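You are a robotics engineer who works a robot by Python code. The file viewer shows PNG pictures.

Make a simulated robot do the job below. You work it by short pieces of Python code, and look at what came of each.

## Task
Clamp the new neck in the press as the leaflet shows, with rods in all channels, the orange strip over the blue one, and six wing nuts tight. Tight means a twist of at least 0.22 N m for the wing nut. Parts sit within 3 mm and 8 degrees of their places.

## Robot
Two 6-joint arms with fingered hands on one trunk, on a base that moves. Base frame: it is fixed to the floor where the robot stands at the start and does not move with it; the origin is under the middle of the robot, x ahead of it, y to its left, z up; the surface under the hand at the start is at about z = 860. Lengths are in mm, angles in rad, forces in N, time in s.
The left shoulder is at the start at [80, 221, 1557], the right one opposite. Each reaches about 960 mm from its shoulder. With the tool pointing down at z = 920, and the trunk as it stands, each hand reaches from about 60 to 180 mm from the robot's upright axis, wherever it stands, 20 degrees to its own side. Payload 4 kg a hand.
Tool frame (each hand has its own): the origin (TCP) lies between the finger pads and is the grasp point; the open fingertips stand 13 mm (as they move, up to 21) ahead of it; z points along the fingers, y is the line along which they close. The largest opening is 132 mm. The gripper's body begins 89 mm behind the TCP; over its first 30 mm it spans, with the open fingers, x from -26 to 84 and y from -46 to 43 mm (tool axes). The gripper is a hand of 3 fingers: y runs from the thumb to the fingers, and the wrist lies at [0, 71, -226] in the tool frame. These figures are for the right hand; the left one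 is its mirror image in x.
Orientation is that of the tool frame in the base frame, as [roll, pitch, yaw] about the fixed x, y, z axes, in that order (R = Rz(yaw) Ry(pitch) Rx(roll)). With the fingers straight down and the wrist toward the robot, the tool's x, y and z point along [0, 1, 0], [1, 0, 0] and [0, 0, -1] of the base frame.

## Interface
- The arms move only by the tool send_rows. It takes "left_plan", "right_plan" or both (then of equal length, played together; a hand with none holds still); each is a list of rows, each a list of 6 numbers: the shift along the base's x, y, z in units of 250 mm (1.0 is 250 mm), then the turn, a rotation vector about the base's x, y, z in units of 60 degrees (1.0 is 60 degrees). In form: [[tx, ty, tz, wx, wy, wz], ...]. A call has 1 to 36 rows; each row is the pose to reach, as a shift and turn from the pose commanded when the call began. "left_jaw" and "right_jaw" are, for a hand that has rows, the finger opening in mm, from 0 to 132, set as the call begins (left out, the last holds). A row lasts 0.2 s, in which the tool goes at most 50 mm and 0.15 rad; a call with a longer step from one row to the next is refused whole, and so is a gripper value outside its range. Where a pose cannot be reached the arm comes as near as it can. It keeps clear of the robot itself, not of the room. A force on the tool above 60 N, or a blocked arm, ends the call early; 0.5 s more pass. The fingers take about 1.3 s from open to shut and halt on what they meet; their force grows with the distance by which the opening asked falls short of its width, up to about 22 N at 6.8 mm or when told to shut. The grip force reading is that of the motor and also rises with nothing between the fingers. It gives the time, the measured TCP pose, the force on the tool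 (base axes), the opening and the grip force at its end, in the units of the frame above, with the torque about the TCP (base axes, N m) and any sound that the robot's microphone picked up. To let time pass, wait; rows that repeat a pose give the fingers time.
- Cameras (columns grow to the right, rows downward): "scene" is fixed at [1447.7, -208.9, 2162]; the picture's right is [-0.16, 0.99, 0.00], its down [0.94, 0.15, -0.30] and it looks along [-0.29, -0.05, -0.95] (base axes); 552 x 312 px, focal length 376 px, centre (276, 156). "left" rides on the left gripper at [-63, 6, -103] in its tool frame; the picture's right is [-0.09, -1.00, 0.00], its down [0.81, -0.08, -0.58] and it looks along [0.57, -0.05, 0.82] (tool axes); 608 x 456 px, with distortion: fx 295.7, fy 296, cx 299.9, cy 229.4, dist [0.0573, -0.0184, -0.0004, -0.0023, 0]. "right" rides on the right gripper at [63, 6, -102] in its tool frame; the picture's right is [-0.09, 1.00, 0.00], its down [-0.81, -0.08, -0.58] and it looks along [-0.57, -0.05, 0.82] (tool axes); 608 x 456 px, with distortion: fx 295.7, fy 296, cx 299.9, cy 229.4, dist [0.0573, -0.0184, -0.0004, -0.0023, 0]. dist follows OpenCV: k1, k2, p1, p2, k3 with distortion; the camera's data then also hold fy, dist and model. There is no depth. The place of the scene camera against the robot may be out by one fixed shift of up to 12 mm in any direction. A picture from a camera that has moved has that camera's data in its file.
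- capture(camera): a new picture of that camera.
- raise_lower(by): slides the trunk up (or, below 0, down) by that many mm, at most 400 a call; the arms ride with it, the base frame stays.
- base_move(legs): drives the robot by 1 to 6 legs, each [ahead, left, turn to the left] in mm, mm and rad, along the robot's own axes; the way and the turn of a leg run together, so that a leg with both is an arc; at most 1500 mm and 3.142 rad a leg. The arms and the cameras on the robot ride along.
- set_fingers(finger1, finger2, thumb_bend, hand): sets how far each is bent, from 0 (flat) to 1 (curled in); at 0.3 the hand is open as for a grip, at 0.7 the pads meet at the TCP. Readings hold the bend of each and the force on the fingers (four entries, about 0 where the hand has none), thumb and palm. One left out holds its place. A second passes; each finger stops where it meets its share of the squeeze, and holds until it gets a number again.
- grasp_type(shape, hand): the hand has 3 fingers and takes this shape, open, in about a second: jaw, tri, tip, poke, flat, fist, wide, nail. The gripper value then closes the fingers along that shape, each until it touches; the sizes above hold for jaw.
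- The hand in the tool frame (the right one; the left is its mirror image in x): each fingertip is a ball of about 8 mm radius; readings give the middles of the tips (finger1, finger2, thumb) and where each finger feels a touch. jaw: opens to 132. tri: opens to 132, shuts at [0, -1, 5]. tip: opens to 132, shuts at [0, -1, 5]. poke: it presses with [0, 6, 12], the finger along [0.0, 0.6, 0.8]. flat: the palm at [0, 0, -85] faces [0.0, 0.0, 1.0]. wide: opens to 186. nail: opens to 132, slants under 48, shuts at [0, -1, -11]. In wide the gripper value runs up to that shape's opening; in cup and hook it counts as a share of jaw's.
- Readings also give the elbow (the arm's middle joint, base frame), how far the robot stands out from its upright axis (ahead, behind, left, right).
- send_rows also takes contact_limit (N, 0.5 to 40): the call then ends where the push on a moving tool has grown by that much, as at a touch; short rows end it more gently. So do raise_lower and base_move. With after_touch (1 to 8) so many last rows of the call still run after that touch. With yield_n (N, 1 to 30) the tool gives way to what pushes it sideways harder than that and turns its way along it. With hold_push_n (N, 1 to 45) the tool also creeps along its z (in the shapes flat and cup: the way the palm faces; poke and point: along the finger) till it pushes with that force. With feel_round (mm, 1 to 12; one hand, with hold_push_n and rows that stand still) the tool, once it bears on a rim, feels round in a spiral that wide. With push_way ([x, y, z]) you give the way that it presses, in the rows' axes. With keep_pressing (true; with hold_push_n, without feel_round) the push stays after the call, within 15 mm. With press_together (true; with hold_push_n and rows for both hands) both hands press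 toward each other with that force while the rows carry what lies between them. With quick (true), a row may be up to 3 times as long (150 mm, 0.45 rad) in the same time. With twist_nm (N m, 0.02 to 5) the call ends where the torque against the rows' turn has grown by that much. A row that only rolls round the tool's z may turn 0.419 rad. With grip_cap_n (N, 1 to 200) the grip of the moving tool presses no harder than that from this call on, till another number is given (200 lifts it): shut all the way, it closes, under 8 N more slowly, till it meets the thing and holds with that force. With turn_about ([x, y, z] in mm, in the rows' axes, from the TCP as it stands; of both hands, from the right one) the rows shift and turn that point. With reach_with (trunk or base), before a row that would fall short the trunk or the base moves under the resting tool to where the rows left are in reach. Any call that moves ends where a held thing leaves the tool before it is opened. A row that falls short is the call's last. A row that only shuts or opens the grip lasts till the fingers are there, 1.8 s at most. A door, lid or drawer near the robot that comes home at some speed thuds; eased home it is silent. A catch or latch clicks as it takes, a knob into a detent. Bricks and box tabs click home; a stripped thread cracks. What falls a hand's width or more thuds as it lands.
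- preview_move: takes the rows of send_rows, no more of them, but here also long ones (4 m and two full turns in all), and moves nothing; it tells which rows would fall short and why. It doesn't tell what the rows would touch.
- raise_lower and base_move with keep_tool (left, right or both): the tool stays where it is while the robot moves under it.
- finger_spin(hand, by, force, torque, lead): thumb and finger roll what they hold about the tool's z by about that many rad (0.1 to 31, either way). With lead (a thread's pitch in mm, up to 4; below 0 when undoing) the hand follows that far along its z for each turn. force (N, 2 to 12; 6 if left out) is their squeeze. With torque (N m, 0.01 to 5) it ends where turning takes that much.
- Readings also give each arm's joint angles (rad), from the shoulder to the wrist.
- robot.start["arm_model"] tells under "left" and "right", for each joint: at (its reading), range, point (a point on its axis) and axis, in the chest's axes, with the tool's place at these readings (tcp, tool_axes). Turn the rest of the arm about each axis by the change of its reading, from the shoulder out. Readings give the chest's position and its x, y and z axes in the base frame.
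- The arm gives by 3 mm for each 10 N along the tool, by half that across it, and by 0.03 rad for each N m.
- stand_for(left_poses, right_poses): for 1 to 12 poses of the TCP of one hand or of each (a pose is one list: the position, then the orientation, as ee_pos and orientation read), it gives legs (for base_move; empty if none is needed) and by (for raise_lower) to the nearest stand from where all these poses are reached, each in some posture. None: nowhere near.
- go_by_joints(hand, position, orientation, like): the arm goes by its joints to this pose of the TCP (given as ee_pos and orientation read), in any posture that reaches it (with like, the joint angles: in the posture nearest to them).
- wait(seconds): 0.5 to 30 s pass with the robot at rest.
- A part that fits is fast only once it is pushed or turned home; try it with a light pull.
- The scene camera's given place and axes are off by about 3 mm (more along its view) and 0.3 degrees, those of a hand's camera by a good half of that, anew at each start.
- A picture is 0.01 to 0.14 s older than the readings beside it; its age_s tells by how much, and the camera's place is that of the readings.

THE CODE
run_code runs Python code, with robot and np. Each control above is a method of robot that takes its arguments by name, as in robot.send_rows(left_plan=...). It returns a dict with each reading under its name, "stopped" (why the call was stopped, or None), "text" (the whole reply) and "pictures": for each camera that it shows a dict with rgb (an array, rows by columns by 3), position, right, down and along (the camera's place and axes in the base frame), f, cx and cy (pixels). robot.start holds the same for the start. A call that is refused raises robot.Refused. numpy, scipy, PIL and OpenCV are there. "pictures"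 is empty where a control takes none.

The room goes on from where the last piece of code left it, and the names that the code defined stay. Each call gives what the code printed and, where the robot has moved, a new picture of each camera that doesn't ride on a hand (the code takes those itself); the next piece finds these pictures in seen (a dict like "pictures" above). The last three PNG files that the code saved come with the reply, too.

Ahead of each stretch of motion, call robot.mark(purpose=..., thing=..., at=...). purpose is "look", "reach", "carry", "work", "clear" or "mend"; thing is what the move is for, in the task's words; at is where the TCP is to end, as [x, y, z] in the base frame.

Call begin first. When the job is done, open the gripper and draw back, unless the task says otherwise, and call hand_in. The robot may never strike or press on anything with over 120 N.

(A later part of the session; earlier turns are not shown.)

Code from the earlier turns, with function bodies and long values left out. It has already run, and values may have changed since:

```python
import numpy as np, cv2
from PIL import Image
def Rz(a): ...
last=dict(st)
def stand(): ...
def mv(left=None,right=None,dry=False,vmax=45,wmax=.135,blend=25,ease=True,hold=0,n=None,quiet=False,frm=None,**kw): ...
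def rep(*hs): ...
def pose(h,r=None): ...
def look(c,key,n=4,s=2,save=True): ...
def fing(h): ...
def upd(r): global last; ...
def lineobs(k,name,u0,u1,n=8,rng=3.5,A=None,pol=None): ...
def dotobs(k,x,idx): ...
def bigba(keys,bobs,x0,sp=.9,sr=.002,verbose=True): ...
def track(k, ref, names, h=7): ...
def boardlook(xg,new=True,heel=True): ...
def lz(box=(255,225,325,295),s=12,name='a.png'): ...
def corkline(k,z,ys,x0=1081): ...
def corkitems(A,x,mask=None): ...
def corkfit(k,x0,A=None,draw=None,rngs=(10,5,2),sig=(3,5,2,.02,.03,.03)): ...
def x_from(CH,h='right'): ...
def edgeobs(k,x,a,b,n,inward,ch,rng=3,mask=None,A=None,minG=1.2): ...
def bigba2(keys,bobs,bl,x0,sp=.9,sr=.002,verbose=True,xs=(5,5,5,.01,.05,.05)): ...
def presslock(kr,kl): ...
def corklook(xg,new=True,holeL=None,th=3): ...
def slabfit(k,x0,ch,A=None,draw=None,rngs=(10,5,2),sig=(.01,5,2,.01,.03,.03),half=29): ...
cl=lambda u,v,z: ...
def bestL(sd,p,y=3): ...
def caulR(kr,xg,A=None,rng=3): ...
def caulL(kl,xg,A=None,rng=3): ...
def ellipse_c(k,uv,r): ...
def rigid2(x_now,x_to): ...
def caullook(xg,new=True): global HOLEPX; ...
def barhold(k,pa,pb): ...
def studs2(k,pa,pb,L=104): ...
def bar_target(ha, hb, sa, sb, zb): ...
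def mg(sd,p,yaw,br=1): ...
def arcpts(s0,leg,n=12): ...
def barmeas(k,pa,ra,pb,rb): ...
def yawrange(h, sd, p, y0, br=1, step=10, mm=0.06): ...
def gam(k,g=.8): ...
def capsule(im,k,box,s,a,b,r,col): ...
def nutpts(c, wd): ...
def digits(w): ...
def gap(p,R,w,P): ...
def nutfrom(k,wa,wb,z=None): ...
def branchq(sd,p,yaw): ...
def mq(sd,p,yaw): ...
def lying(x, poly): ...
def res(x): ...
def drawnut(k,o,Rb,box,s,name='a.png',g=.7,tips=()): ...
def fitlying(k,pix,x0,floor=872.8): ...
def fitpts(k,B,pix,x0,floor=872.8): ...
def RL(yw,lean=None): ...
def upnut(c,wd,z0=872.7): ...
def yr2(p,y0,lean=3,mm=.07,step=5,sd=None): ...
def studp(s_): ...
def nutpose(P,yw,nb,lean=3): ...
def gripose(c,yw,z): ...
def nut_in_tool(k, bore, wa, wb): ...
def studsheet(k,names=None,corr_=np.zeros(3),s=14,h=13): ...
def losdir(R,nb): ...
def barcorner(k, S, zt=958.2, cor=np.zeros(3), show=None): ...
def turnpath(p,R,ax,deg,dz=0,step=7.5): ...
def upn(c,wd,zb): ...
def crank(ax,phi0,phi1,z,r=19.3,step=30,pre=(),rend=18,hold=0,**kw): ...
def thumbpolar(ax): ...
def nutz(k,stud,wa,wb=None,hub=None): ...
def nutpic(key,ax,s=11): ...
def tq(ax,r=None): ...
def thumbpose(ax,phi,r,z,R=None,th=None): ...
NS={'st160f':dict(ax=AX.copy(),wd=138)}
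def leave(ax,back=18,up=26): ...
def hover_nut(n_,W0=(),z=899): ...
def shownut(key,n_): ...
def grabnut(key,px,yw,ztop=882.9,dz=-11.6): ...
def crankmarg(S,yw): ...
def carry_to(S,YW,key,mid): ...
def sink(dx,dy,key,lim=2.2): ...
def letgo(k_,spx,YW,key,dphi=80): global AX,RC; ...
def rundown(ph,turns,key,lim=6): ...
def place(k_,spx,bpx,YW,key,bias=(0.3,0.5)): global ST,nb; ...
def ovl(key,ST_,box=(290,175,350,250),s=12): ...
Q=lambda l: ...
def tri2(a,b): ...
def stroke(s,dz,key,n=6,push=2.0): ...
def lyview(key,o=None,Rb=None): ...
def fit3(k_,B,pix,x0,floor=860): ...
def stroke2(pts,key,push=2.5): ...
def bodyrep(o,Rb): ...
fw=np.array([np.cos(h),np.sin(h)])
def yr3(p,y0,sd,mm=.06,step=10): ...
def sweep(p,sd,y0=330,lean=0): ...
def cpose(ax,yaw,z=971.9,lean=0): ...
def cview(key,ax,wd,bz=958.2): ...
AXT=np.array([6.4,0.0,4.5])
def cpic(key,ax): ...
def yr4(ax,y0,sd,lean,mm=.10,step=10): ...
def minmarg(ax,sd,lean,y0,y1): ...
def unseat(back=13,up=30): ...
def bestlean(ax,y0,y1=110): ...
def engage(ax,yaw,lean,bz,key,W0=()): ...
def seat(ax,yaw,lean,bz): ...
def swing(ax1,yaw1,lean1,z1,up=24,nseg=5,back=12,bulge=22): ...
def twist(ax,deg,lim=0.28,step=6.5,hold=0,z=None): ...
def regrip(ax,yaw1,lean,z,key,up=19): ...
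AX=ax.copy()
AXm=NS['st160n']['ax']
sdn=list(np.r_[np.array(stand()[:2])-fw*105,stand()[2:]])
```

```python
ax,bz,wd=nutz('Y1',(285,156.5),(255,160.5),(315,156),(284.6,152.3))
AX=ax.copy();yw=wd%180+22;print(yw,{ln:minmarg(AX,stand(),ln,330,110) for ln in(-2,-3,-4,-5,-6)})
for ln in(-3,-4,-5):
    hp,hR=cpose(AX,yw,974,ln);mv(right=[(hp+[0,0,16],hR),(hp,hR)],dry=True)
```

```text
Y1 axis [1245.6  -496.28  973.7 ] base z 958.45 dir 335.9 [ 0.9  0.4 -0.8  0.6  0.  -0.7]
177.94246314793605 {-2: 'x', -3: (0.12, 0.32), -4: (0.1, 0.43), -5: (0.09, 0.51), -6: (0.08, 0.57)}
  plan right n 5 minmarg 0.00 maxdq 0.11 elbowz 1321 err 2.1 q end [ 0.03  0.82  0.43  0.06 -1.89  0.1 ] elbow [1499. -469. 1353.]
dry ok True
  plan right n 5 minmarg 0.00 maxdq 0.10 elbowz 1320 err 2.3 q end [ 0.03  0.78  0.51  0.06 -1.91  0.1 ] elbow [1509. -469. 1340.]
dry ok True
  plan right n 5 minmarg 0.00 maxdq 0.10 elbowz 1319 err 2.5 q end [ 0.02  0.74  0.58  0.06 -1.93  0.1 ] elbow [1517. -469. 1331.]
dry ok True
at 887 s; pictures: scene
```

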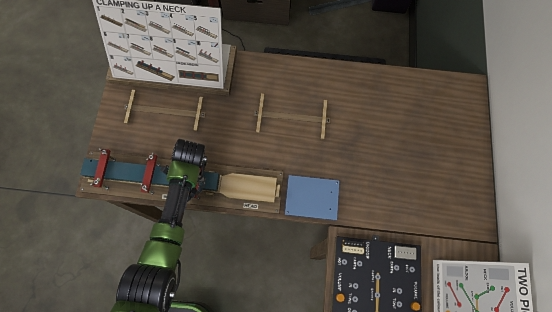

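```python
ln=-3.5
robot.mark(purpose='work',thing='wing nut',at=list(map(float,cpose(AX,yw,973.6,ln)[0])))
mv(right=[cpose(AX,160,993,ln),cpose(AX,yw,989.5,ln)],hold=1,blend=3,vmax=10);fing('right')
cview('Y2',AX,yw-22,958.7)
p,R=pose('right');print(p+R@AXT-AX)
hp,hR=cpose(AX,yw,973.6,ln)
mv(right=[(hp+[0,0,11],hR),(hp,hR)],vmax=5,blend=2,contact_limit=6,quiet=True);rep('right');fing('right')
if not last['stopped']:
    twist(AX,160,lim=0.30,step=5,z=973.6);cpic('Y3',AX)
```

```text
plan right n 6 minmarg 0.00 maxdq 0.12 elbowz 1319 err 0.0 q end [ 0.03  0.75  0.61  0.06 -1.99  0.1 ] elbow [1515. -468. 1333.]
  >> ["right joints allow a turn about the tool's z of: [2.793, -3.142]"]
t 888.2 stopped None | stand [1900.3   -664.2     -3.056 1582.4  ]
  right [1247.8 -489.7  994.1] rd- [ 0.3 -0.3 -0.6] yaw 178.14 z [-0.06  0.  ] F [0.3, -1.4, 0.6] T [0.01, -0.01, -0.01] w 11.0 g 0.0 q [ 0.03  0.77  0.57  0.06 -1.98  0.1 ]
  tips [[12.2, 12.7, 4.4], [-11.7, 13.0, 4.7], [-0.4, -13.4, 4.3]] ff [0.0, 0.1, 0.0, 0.1, 0.1, 0.0] touch None
pred stud [300.4 173. ]
[ 1.76517547  0.22870461 15.94350924]
  >> ["right joints allow a turn about the tool's z of: [2.793, -3.142]"]
t 890.5 stopped None | stand [1900.2   -664.2     -3.056 1582.4  ]
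  right [1246.1 -490.3  978.6] rd- [ 0.2 -0.5 -0.5] yaw 177.60 z [-0.058  0.001] F [0.8, -0.4, 1.4] T [0.02, 0.03, 0.0] w 11.0 g 0.1 q [ 0.03  0.85  0.38  0.06 -1.86  0.1 ]
  tips [[12.2, 12.7, 4.4], [-11.7, 13.0, 4.7], [-0.4, -13.4, 4.3]] ff [0.2, 0.0, 0.0, 0.0, 0.0, 0.0] touch [[6.9, 9.4, 6.6], None, None]
t 897.4 stopped None | stand [1900.1   -664.1     -3.056 1582.4  ]
  right [1247.7 -502.3  979.7] rd- [ 0.2 -0.6 -0.2] yaw 17.93 z [0.065 0.014] F [-3.5, -0.4, -1.3] T [-0.01, -0.02, 0.12] w 11.0 g 0.1 q [ 0.02  0.34  1.25  0.18 -0.98  2.84]
  tips [[12.1, 14.0, 4.5], [-11.7, 13.0, 4.7], [-0.4, -14.9, 3.6]] ff [4.8, 0.0, 0.1, 0.0, 4.7, 0.0] touch [[5.3, 12.4, 5.0], None, [6.8, -13.7, 3.9]]
  >> ["right joints allow a turn about the tool's z of: [0.0, -1.92]"]
twist 0.098
pred stud [297.3 188.9]
at 897 s; pictures: scene, a.png, b.png
```

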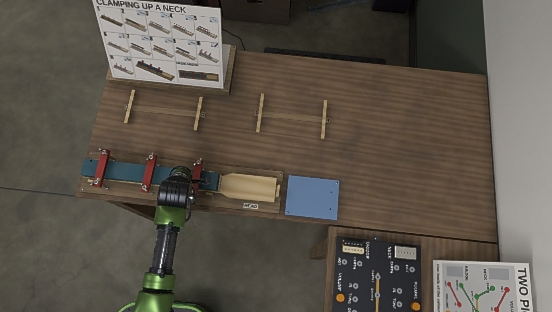

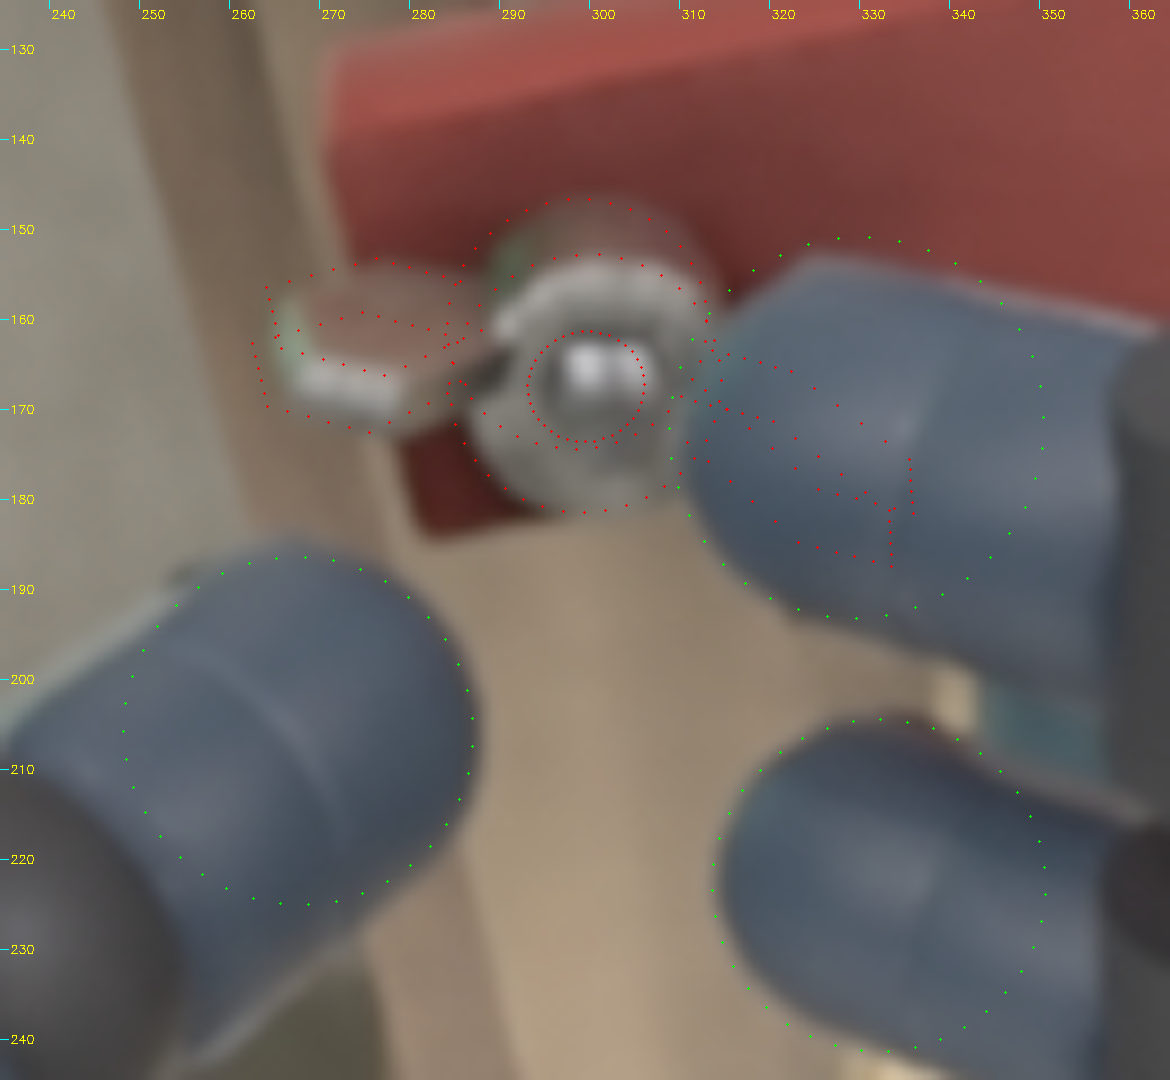

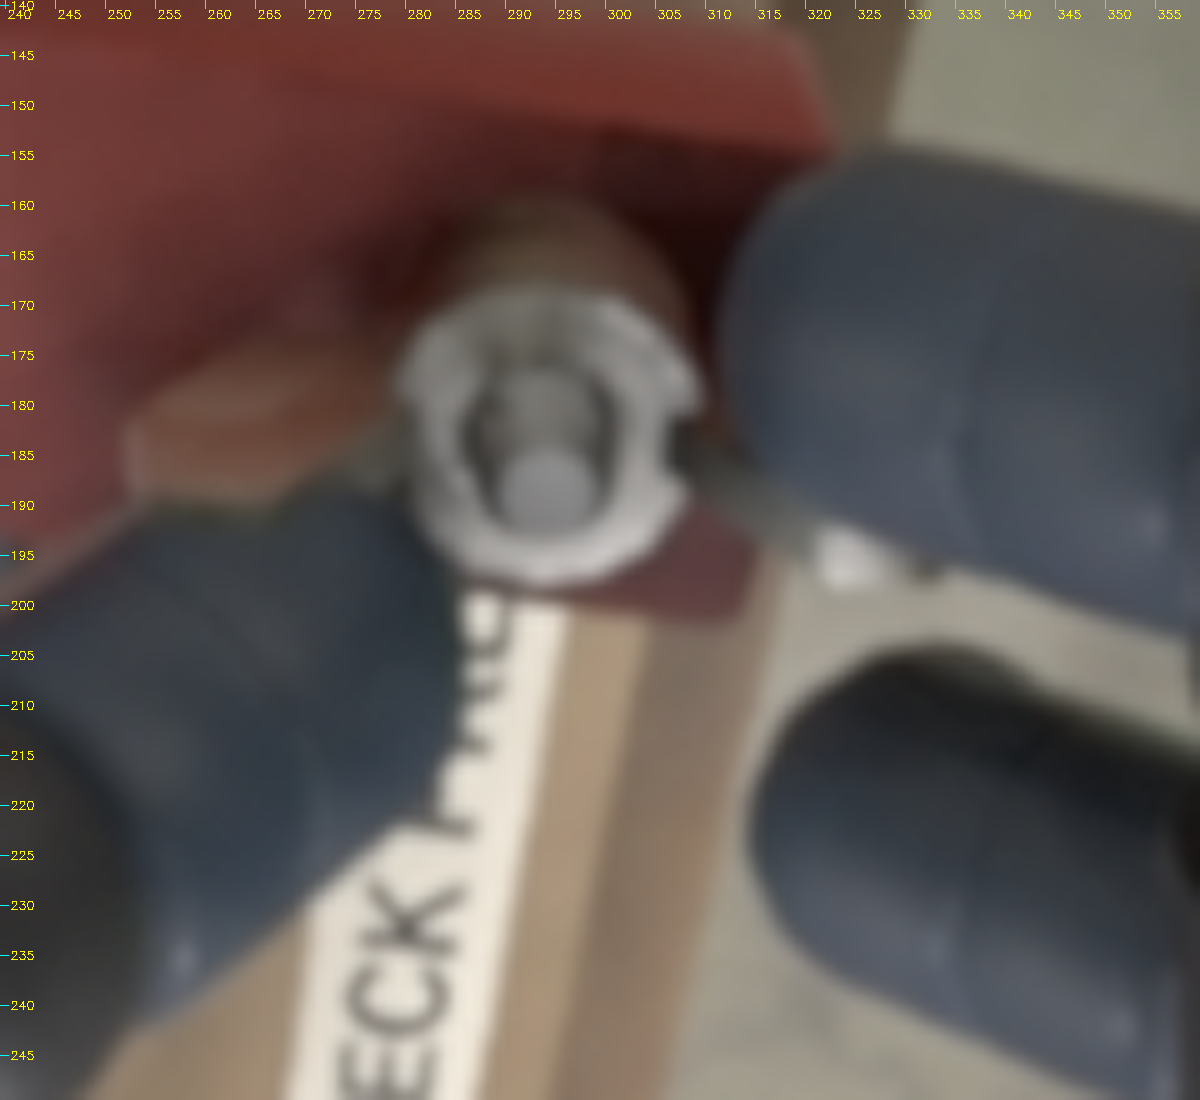

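```python
AX=np.array([1244.7,-496.4,973.7])
def regrip2(ax,yaw1,lean,z,key,up=21,bulge=12,end=17.5):
    U=unseat(12,up-1);R=U[1][1];y0=np.degrees(np.arctan2(R[1,1],R[0,1]))%360
    sd=stand();sh=np.array(sd[:2])+Rz(sd[2])[:2,:2]@[80,-221];d=ax[:2]-sh;d/=np.linalg.norm(d)
    ts=[.2,.4,.6,.8,.9];bs=[.2,.6,1,1,.6]
    W=[cpose(np.r_[ax[:2]+d*bulge*b,0],y0+(yaw1-y0)*t,z+up,lean) for t,b in zip(ts,bs)]+[cpose(ax,yaw1,z+end,lean)]
    mv(right=U+W,hold=1,blend=2,wmax=.145,vmax=12);fing('right');cview(key,ax,yaw1-22,958.9)
def seat2(ax,yaw,lean,z):
    hp,hR=cpose(ax,yaw,z,lean)
    mv(right=[(hp+[0,0,12],hR),(hp,hR)],vmax=5,blend=2,contact_limit=6,quiet=True);rep('right');fing('right')
regrip2(AX,211,ln,973.6,'Y4')
seat2(AX,211,ln,973.4)
if not last['stopped']:
    twist(AX,192,lim=0.30,step=5.4,z=973.4);cpic('Y5',AX)
```

```text
plan right n 28 minmarg 0.08 maxdq 0.16 elbowz 1241 err 0.0 q end [-0.03  0.77  0.58 -0.27 -1.93 -0.45] elbow [1516. -483. 1338.]
  >> ["right joints allow a turn about the tool's z of: [3.491, -2.443]"]
t 904.3 stopped None | stand [1900.2   -664.3     -3.056 1582.4  ]
  right [1241.5 -490.4  994.4] rd- [-1.2 -0.1  0.8] yaw -149.32 z [-0.044 -0.035] F [0.0, 0.0, 0.8] T [0.01, -0.01, -0.01] w 10.5 g 0.0 q [-0.02  0.79  0.54 -0.26 -1.91 -0.44]
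  tips [[11.7, 12.9, 4.7], [-11.7, 13.0, 4.7], [-0.4, -14.9, 3.6]] ff [0.0, 0.0, 0.0, 0.0, 0.1, 0.0] touch None
pred stud [296.7 173.1]
  >> ["right joints allow a turn about the tool's z of: [0.0, -2.443]"]
t 905.8 stopped None | stand [1900.3   -664.3     -3.056 1582.4  ]
  right [1240.4 -490.9  978. ] rd- [ 0.2 -0.1 -0.6] yaw -148.70 z [-0.052 -0.036] F [0.4, 0.6, 0.1] T [0.02, 0.01, 0.0] w 10.5 g 0.0 q [-0.03  0.84  0.38 -0.26 -1.8  -0.42]
  tips [[11.7, 12.9, 4.7], [-11.7, 13.0, 4.7], [-0.4, -14.9, 3.6]] ff [0.0, 0.0, 0.0, 0.0, 0.1, 0.0] touch None
t 914.4 stopped None | stand [1899.9   -665.5     -3.056 1581.4  ]
  right [1247.4 -503.1  977.9] rd- [-0.1  0.9  0.1] yaw 19.30 z [0.064 0.02 ] F [-2.5, 0.4, -1.4] T [-0.03, 0.03, 0.16] w 9.8 g 0.1 q [ 0.02  0.34  1.25  0.19 -0.98  2.81]
  tips [[11.7, 12.9, 4.7], [-11.7, 13.0, 4.7], [-0.4, -14.8, 4.6]] ff [6.9, 0.1, 0.0, 0.1, 5.8, 0.0] touch [[6.2, 12.4, 4.9], None, [6.6, -13.5, 4.0]]
  >> ["right joints allow a turn about the tool's z of: [0.0, -1.92]"]
twist 0.144
pred stud [296.9 189.2]
at 914 s; pictures: scene, a.png, b.png
```

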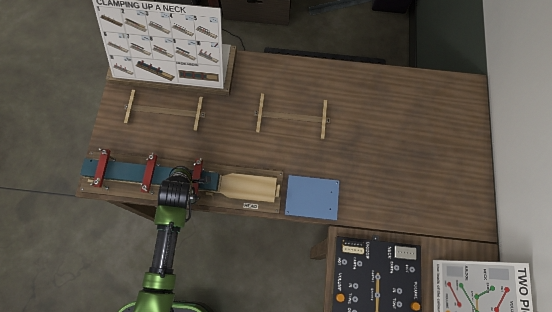

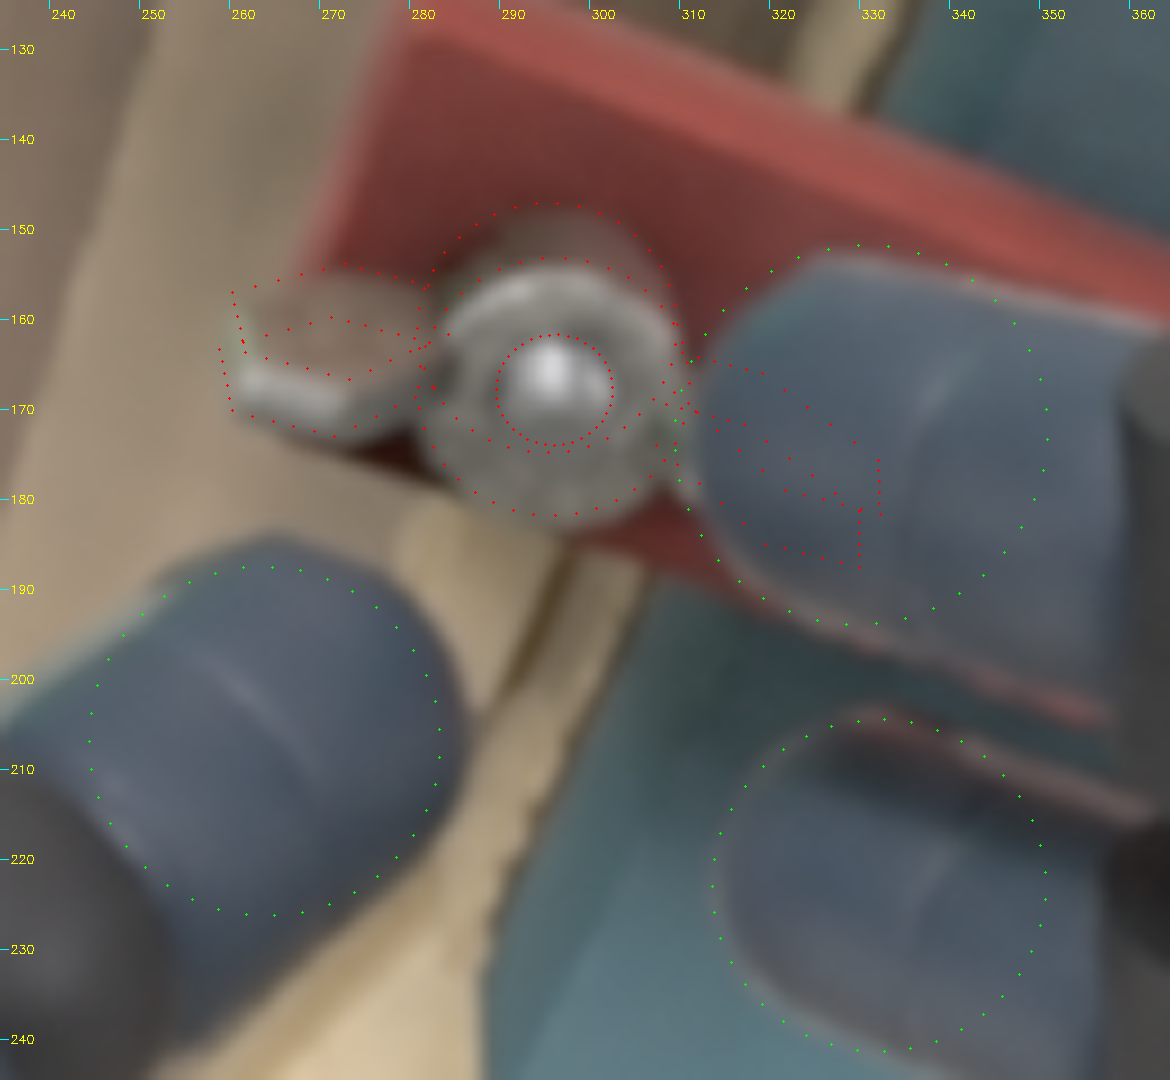

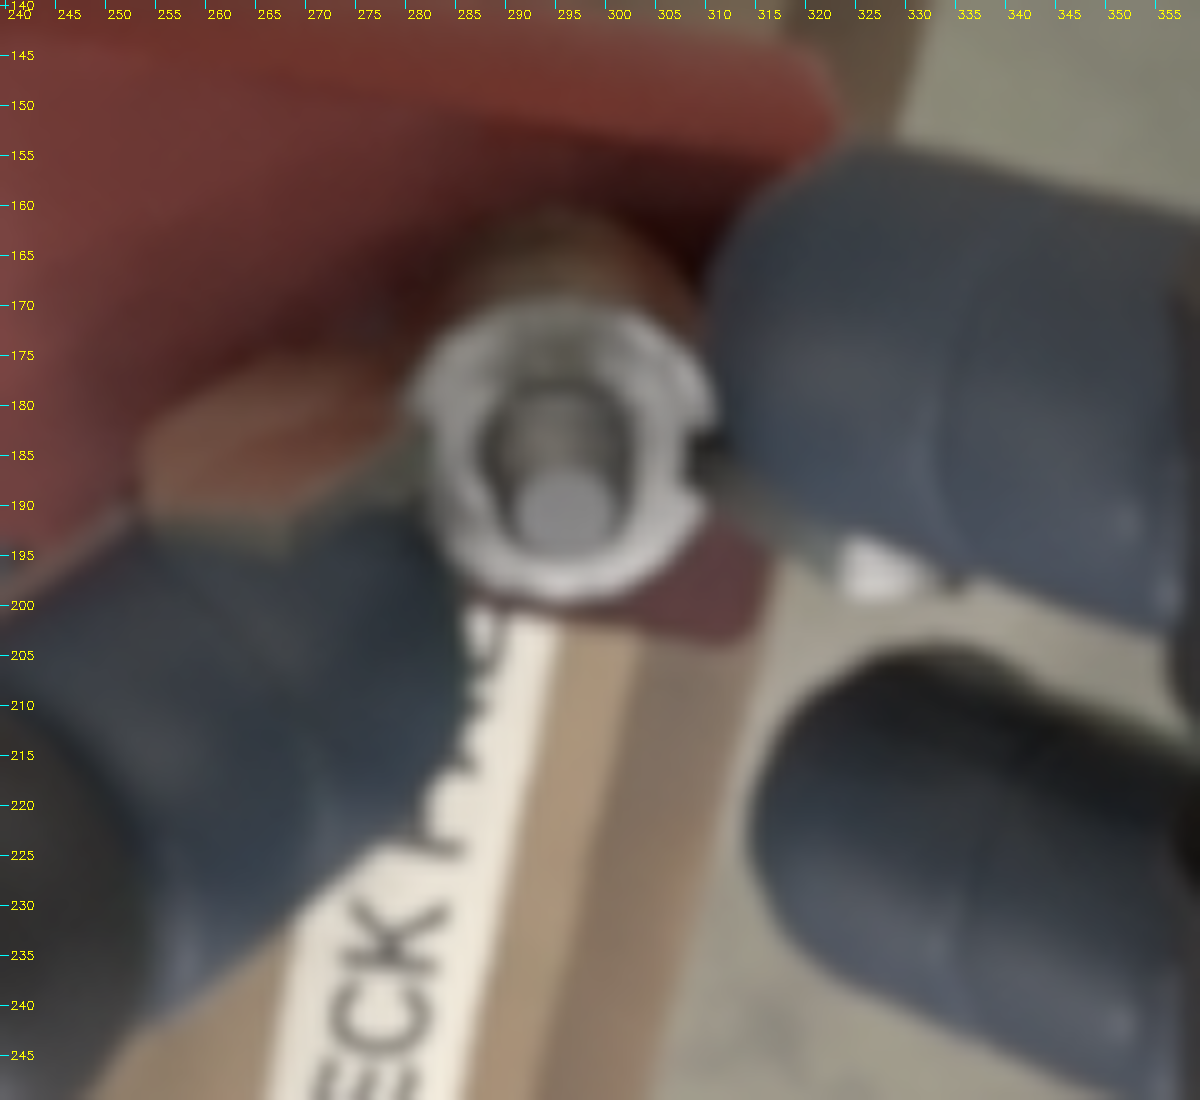

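```python
regrip2(AX,213,ln,973.4,'Y6')
seat2(AX,213,ln,973.0)
if not last['stopped']:
    twist(AX,193,lim=0.32,step=5.4,z=973.0);cpic('Y7',AX)
```

```text
plan right n 28 minmarg 0.07 maxdq 0.16 elbowz 1240 err 0.0 q end [-0.03  0.76  0.6  -0.29 -1.93 -0.48] elbow [1518. -485. 1335.]
  >> ["right joints allow a turn about the tool's z of: [3.491, -2.443]"]
t 920.4 stopped None | stand [1900.    -664.9     -3.056 1582.1  ]
  right [1242.  -490.5  995.5] rd- [0.1 0.3 1.4] yaw -147.23 z [-0.047 -0.031] F [-0.5, 0.1, 0.3] T [0.0, -0.01, 0.03] w 10.2 g 0.0 q [-0.03  0.77  0.57 -0.28 -1.92 -0.48]
  tips [[11.6, 13.3, 5.1], [-11.7, 13.0, 4.7], [-0.3, -15.7, 3.5]] ff [0.0, 0.1, 0.0, 0.1, 0.0, 0.1] touch None
pred stud [297.9 172.5]
  >> ["right joints allow a turn about the tool's z of: [0.175, -2.443]"]
t 922.4 stopped None | stand [1900.1   -664.9     -3.056 1582.1  ]
  right [1240.9 -490.3  976.3] rd- [-0.4  0.8 -0. ] yaw -146.74 z [-0.055 -0.031] F [-0.2, -0.3, -0.2] T [0.01, 0.02, -0.02] w 10.2 g 0.0 q [-0.03  0.83  0.4  -0.28 -1.8  -0.45]
  tips [[11.6, 13.3, 5.1], [-11.7, 13.0, 4.7], [-0.3, -15.7, 3.5]] ff [0.1, 0.0, 0.0, 0.0, 0.0, 0.1] touch None
t 928.5 stopped stopped in row 29 (right hand): the torque grew by the amount asked; the commanded pose is now the measured one | stand [1899.6   -664.5     -3.056 1581.6  ]
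  right [1250.8 -498.4  977.2] rd- [ 0.1 -0.2 -0.6] yaw 73.20 z [0.016 0.058] F [-2.4, 0.3, -2.3] T [-0.07, 0.01, 0.45] w 10.8 g 0.0 q [ 0.1   0.44  1.09  0.62 -1.37  1.78]
  tips [[12.3, 13.0, 4.8], [-11.7, 13.0, 4.7], [0.1, -13.4, 4.4]] ff [16.2, 0.0, 0.0, 0.0, 13.5, 0.0] touch [[7.3, 13.3, 3.9], None, [6.2, -14.3, 2.7]]
  >> ["right joints allow a turn about the tool's z of: [1.047, -1.222]", 'stopped in row 29 (right hand): the torque grew by the amount asked; the commanded pose is now the measured one']
twist 0.447
pred stud [298.4 191.8]
at 929 s; pictures: scene, a.png, b.png
```

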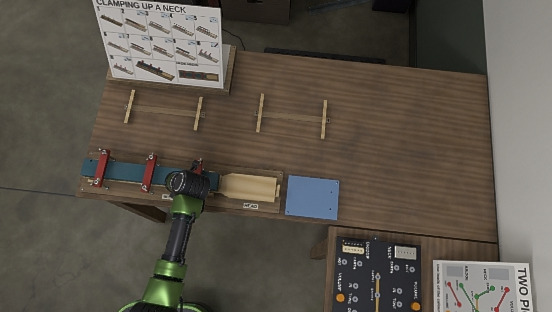

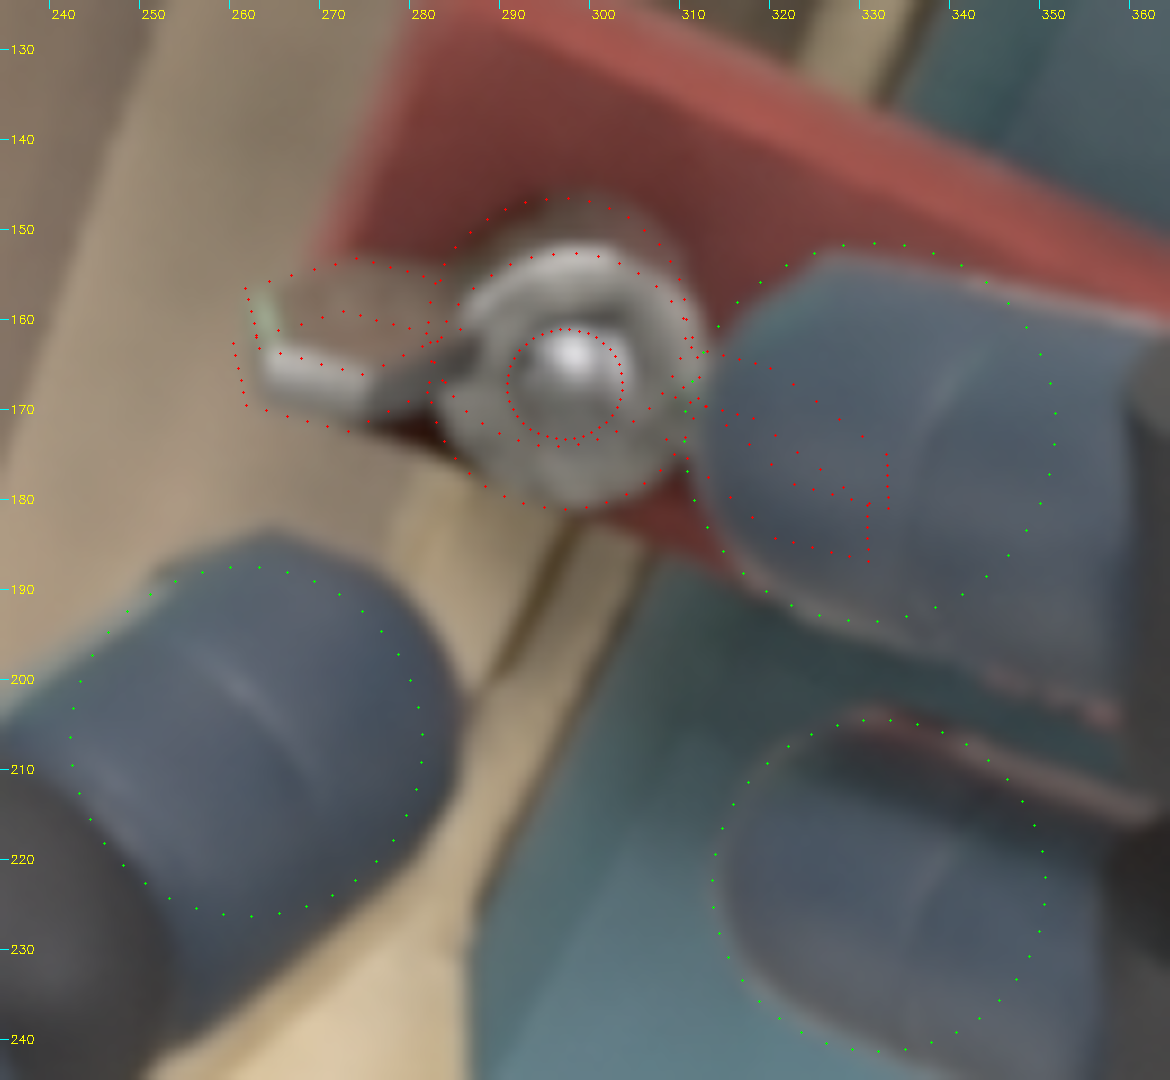

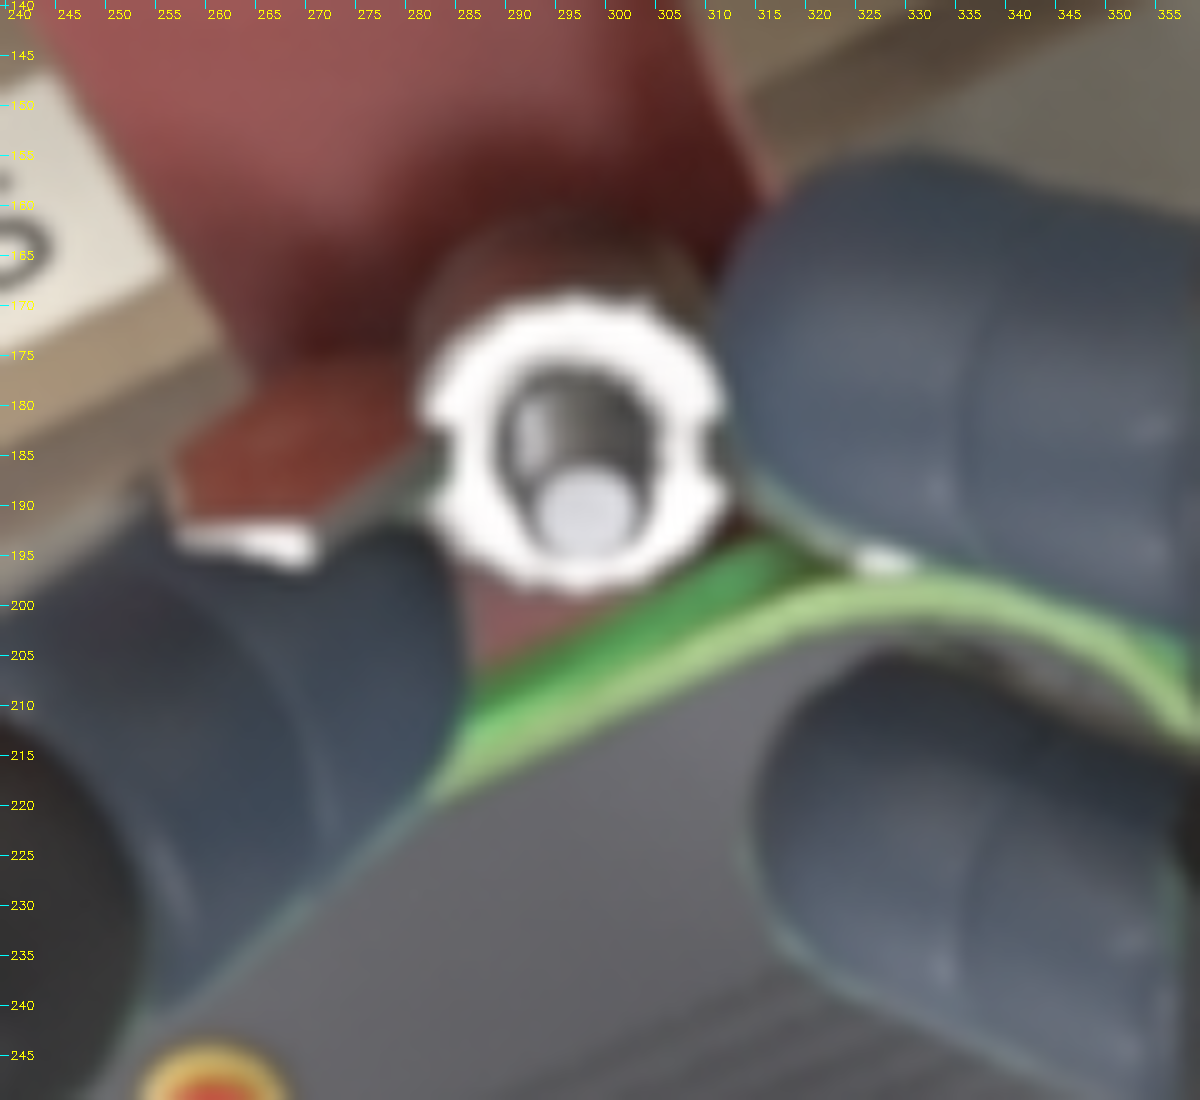

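```python
NS['st160n'].update(ax=AX.copy(),wd=69,tq=0.45)
AXl=NS['st0n']['ax'];print({l_:minmarg(AXl,stand(),l_,300,110) for l_ in(-8,-9,-10,-11)})
ln=-10
W=swing(AXl,252,ln,997,up=22,bulge=14);hp,hR=cpose(AXl,252,973.8,ln)
mv(right=W+[(hp+[0,0,24],hR),(hp+[0,0,19],hR)],dry=True,blend=6)
```

```text
{-8: 'x', -9: (0.26, 0.18), -10: (0.23, 0.35), -11: (0.21, 0.44)}
  plan right n 25 minmarg 0.11 maxdq 0.12 elbowz 1260 err 0.0 q end [-0.31  0.73  0.67 -0.4  -1.74 -0.87] elbow [1544. -557. 1327.]
dry ok True
at 929 s; pictures: scene
```

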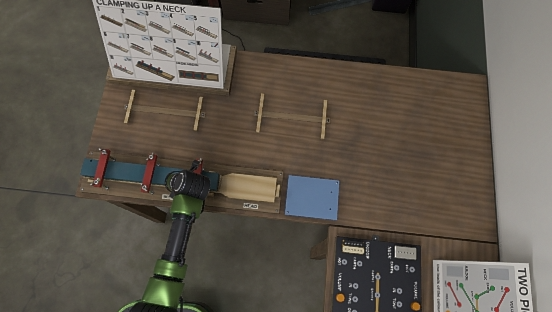

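```python
import inspect
print(NS)
print(AXl)
print(pose('right'))
```

```text
{'st160f': {'ax': array([1140.71760651, -501.14639838,  973.7       ]), 'wd': 143, 'tq': 0.44}, 'st160n': {'ax': array([1244.7, -496.4,  973.7]), 'wd': 69, 'tq': 0.45}, 'st0f': {'ax': array([1148.6, -662. ,  973.7]), 'wd': 152, 'tq': 0.42}, 'st0n': {'ax': array([1253. , -656.4,  973.7]), 'wd': np.float64(49.796015236299894)}, 'st-160n': {'ax': array([1260.91571275, -815.82787842,  973.7       ]), 'wd': 146, 'tq': 0.46}, 'st-160f': {'ax': array([1157.34539453, -821.47127664,  973.7       ]), 'wd': 64.5, 'tq': 0.42}}
[1253.  -656.4  973.7]
(array([1250.76741416, -498.40507502,  977.19464706]), array([[-0.95735202,  0.28845952,  0.01637757],
       [ 0.28892179,  0.95557998,  0.0582332 ],
       [ 0.00114784,  0.06048151, -0.99816866]]))
at 929 s; pictures: none, as the robot has not moved
```

```python
ln=-10; W=swing(AXl,252,ln,997,up=22,bulge=14); hp,hR=cpose(AXl,252,973.8,ln)
robot.mark(purpose='reach',thing='wing nut',at=[float(v) for v in hp])
mv(right=W[:2],vmax=9,blend=2,quiet=True);rep('right');fing('right')
mv(right=W[2:]+[(hp+[0,0,24],hR),(hp+[0,0,19],hR)],hold=1,blend=6)
cview('Z1',AXl,50,958.4)
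```

```text
>> ["right joints allow a turn about the tool's z of: [1.222, -1.571]"]
t 930.3 stopped None | stand [1900.5   -664.6     -3.056 1581.6  ]
  right [1250.8 -497.9 1000.5] rd- [-0.2  0.2 -0.3] yaw 84.23 z [0.009 0.067] F [-0.6, -0.1, 0.4] T [-0.03, -0.04, -0.03] w 9.6 g 0.0 q [ 0.1   0.47  1.11  0.63 -1.53  1.65]
  tips [[12.3, 13.0, 4.8], [-11.7, 13.0, 4.7], [0.1, -13.4, 4.4]] ff [0.0, 0.0, 0.0, 0.0, 0.1, 0.0] touch None
  plan right n 25 minmarg 0.11 maxdq 0.12 elbowz 1267 err 0.0 q end [-0.3   0.73  0.66 -0.4  -1.74 -0.87] elbow [1543. -557. 1328.]
  >> ["right joints allow a turn about the tool's z of: [0.349, -2.094]"]
t 935.6 stopped None | stand [1901.    -665.6     -3.056 1582.6  ]
  right [1246.6 -653.5  997.3] rd- [-1.1  0.2  0. ] yaw -108.17 z [-0.05  -0.159] F [0.4, -0.8, 0.6] T [0.01, 0.01, 0.01] w 9.9 g 0.1 q [-0.3   0.74  0.64 -0.4  -1.74 -0.86]
pred stud [291.6 170.6]
at 936 s; pictures: scene, a.png
```

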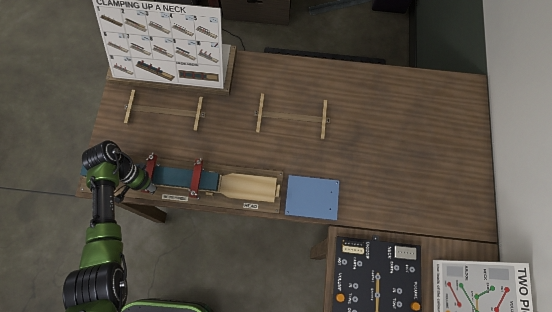

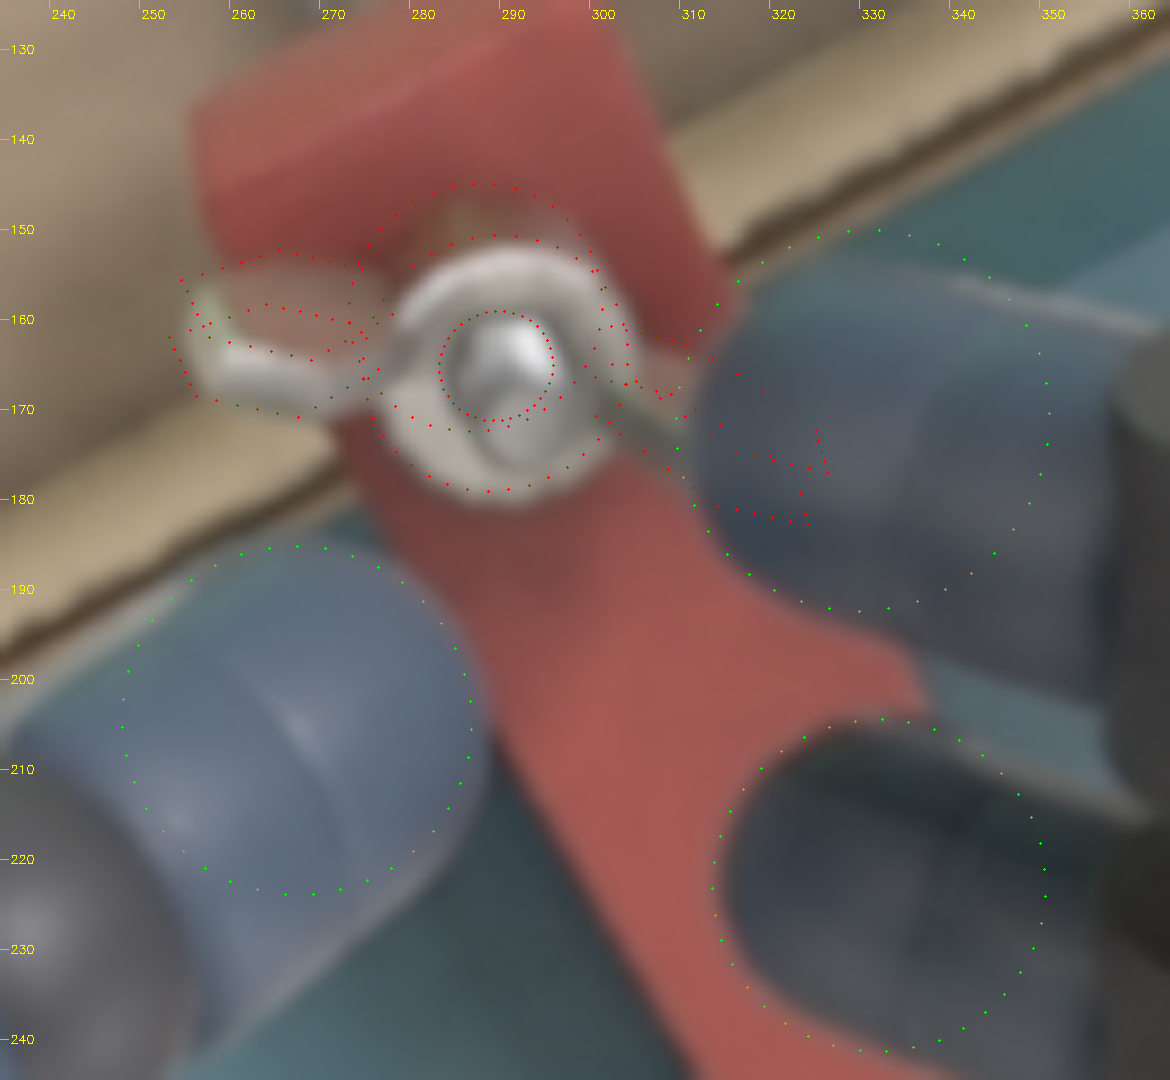

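```python
hp,hR=cpose(AXl,252,974,-10)
robot.mark(purpose='work',thing='wing nut',at=[float(v) for v in hp])
seat2(AXl,252,-10,974)
print(last['stopped'])
if last['stopped'] is None:
    r=twist(AXl,190,lim=0.31,step=5.4,z=974)
    cpic('Z2',AXl)
```

```text
>> ["right joints allow a turn about the tool's z of: [0.175, -2.094]"]
t 938.1 stopped None | stand [1901.1   -665.5     -3.056 1582.6  ]
  right [1248.9 -653.8  978.1] rd- [ 0.4 -0.5 -0.7] yaw -108.14 z [-0.056 -0.167] F [1.1, -0.1, 0.8] T [-0.01, 0.0, -0.01] w 9.9 g 0.1 q [-0.3   0.77  0.55 -0.39 -1.66 -0.83]
  tips [[12.3, 13.0, 4.8], [-11.7, 13.0, 4.7], [0.1, -13.4, 4.4]] ff [0.0, 0.0, 0.0, 0.1, 0.3, 0.0] touch None
None
t 943.0 stopped stopped in row 17 (right hand): the torque grew by the amount asked; the commanded pose is now the measured one | stand [1901.    -666.      -3.056 1582.6  ]
  right [1254.7 -650.1  978. ] rd- [ 0.5  0.3 -0.4] yaw 168.29 z [-0.167  0.044] F [0.9, -1.7, 0.1] T [0.0, -0.05, 0.14] w 10.4 g 0.0 q [-0.24  0.78  0.52  0.25 -1.76  0.52]
  tips [[12.3, 13.0, 4.8], [-11.7, 13.0, 4.7], [-0.6, -14.6, 4.5]] ff [6.4, 0.1, 0.0, 0.1, 5.5, 0.0] touch [[5.8, 13.4, 5.0], None, [6.6, -14.2, 3.5]]
  >> ["right joints allow a turn about the tool's z of: [2.443, -0.349]", 'stopped in row 17 (right hand): the torque grew by the amount asked; the commanded pose is now the measured one']
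twist 0.131
pred stud [297.6 190.5]
at 943 s; pictures: scene, b.png
```

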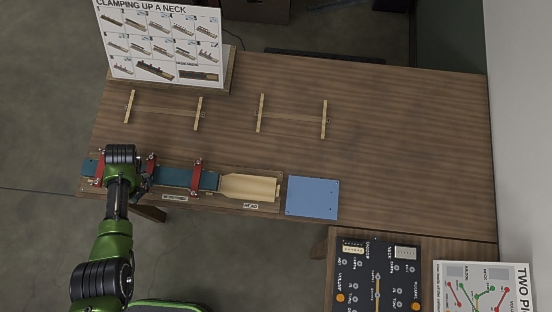

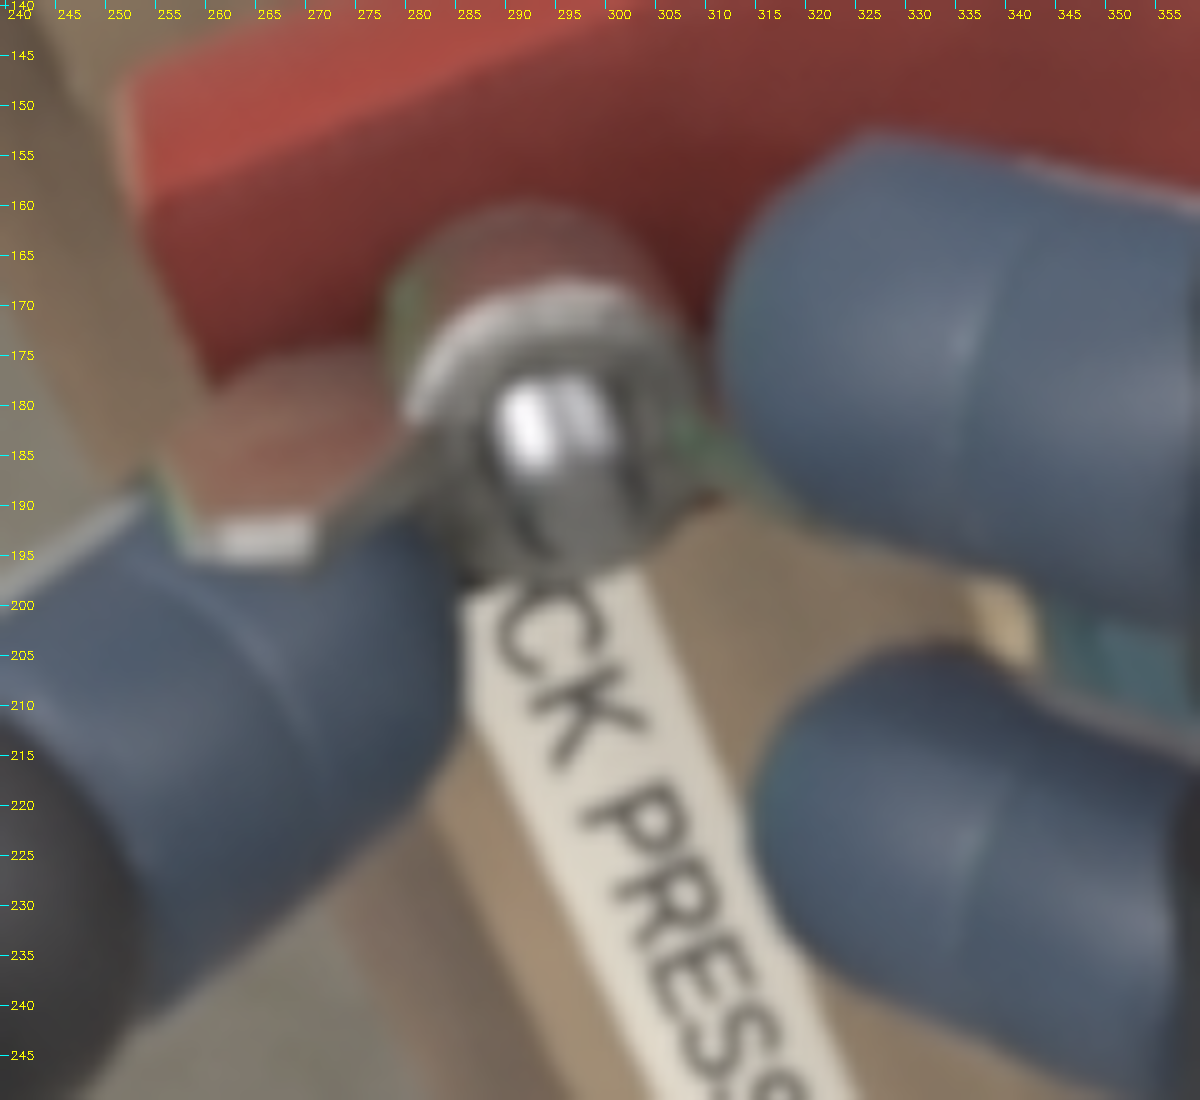

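```python
r=twist(AXl,8,lim=0.36,step=2,hold=3)
cpic('Z3',AXl)
```

```text
t 945.4 stopped None | stand [1900.8   -665.8     -3.056 1582.6  ]
  right [1255.5 -650.3  977.8] rd- [ 0.2  0.5 -0.9] yaw 160.65 z [-0.162  0.066] F [-0.4, -2.3, 0.6] T [0.02, 0.02, 0.33] w 10.6 g 0.1 q [-0.23  0.75  0.57  0.31 -1.74  0.65]
  tips [[12.0, 14.8, 5.1], [-11.7, 13.0, 4.7], [-0.2, -14.1, 4.4]] ff [12.4, 0.1, 0.0, 0.0, 10.6, 0.0] touch [[6.0, 13.8, 3.7], None, [5.6, -15.3, 1.2]]
  >> ["right joints allow a turn about the tool's z of: [2.269, -0.349]"]
twist 0.327
pred stud [297.7 190.7]
at 945 s; pictures: scene, b.png
```

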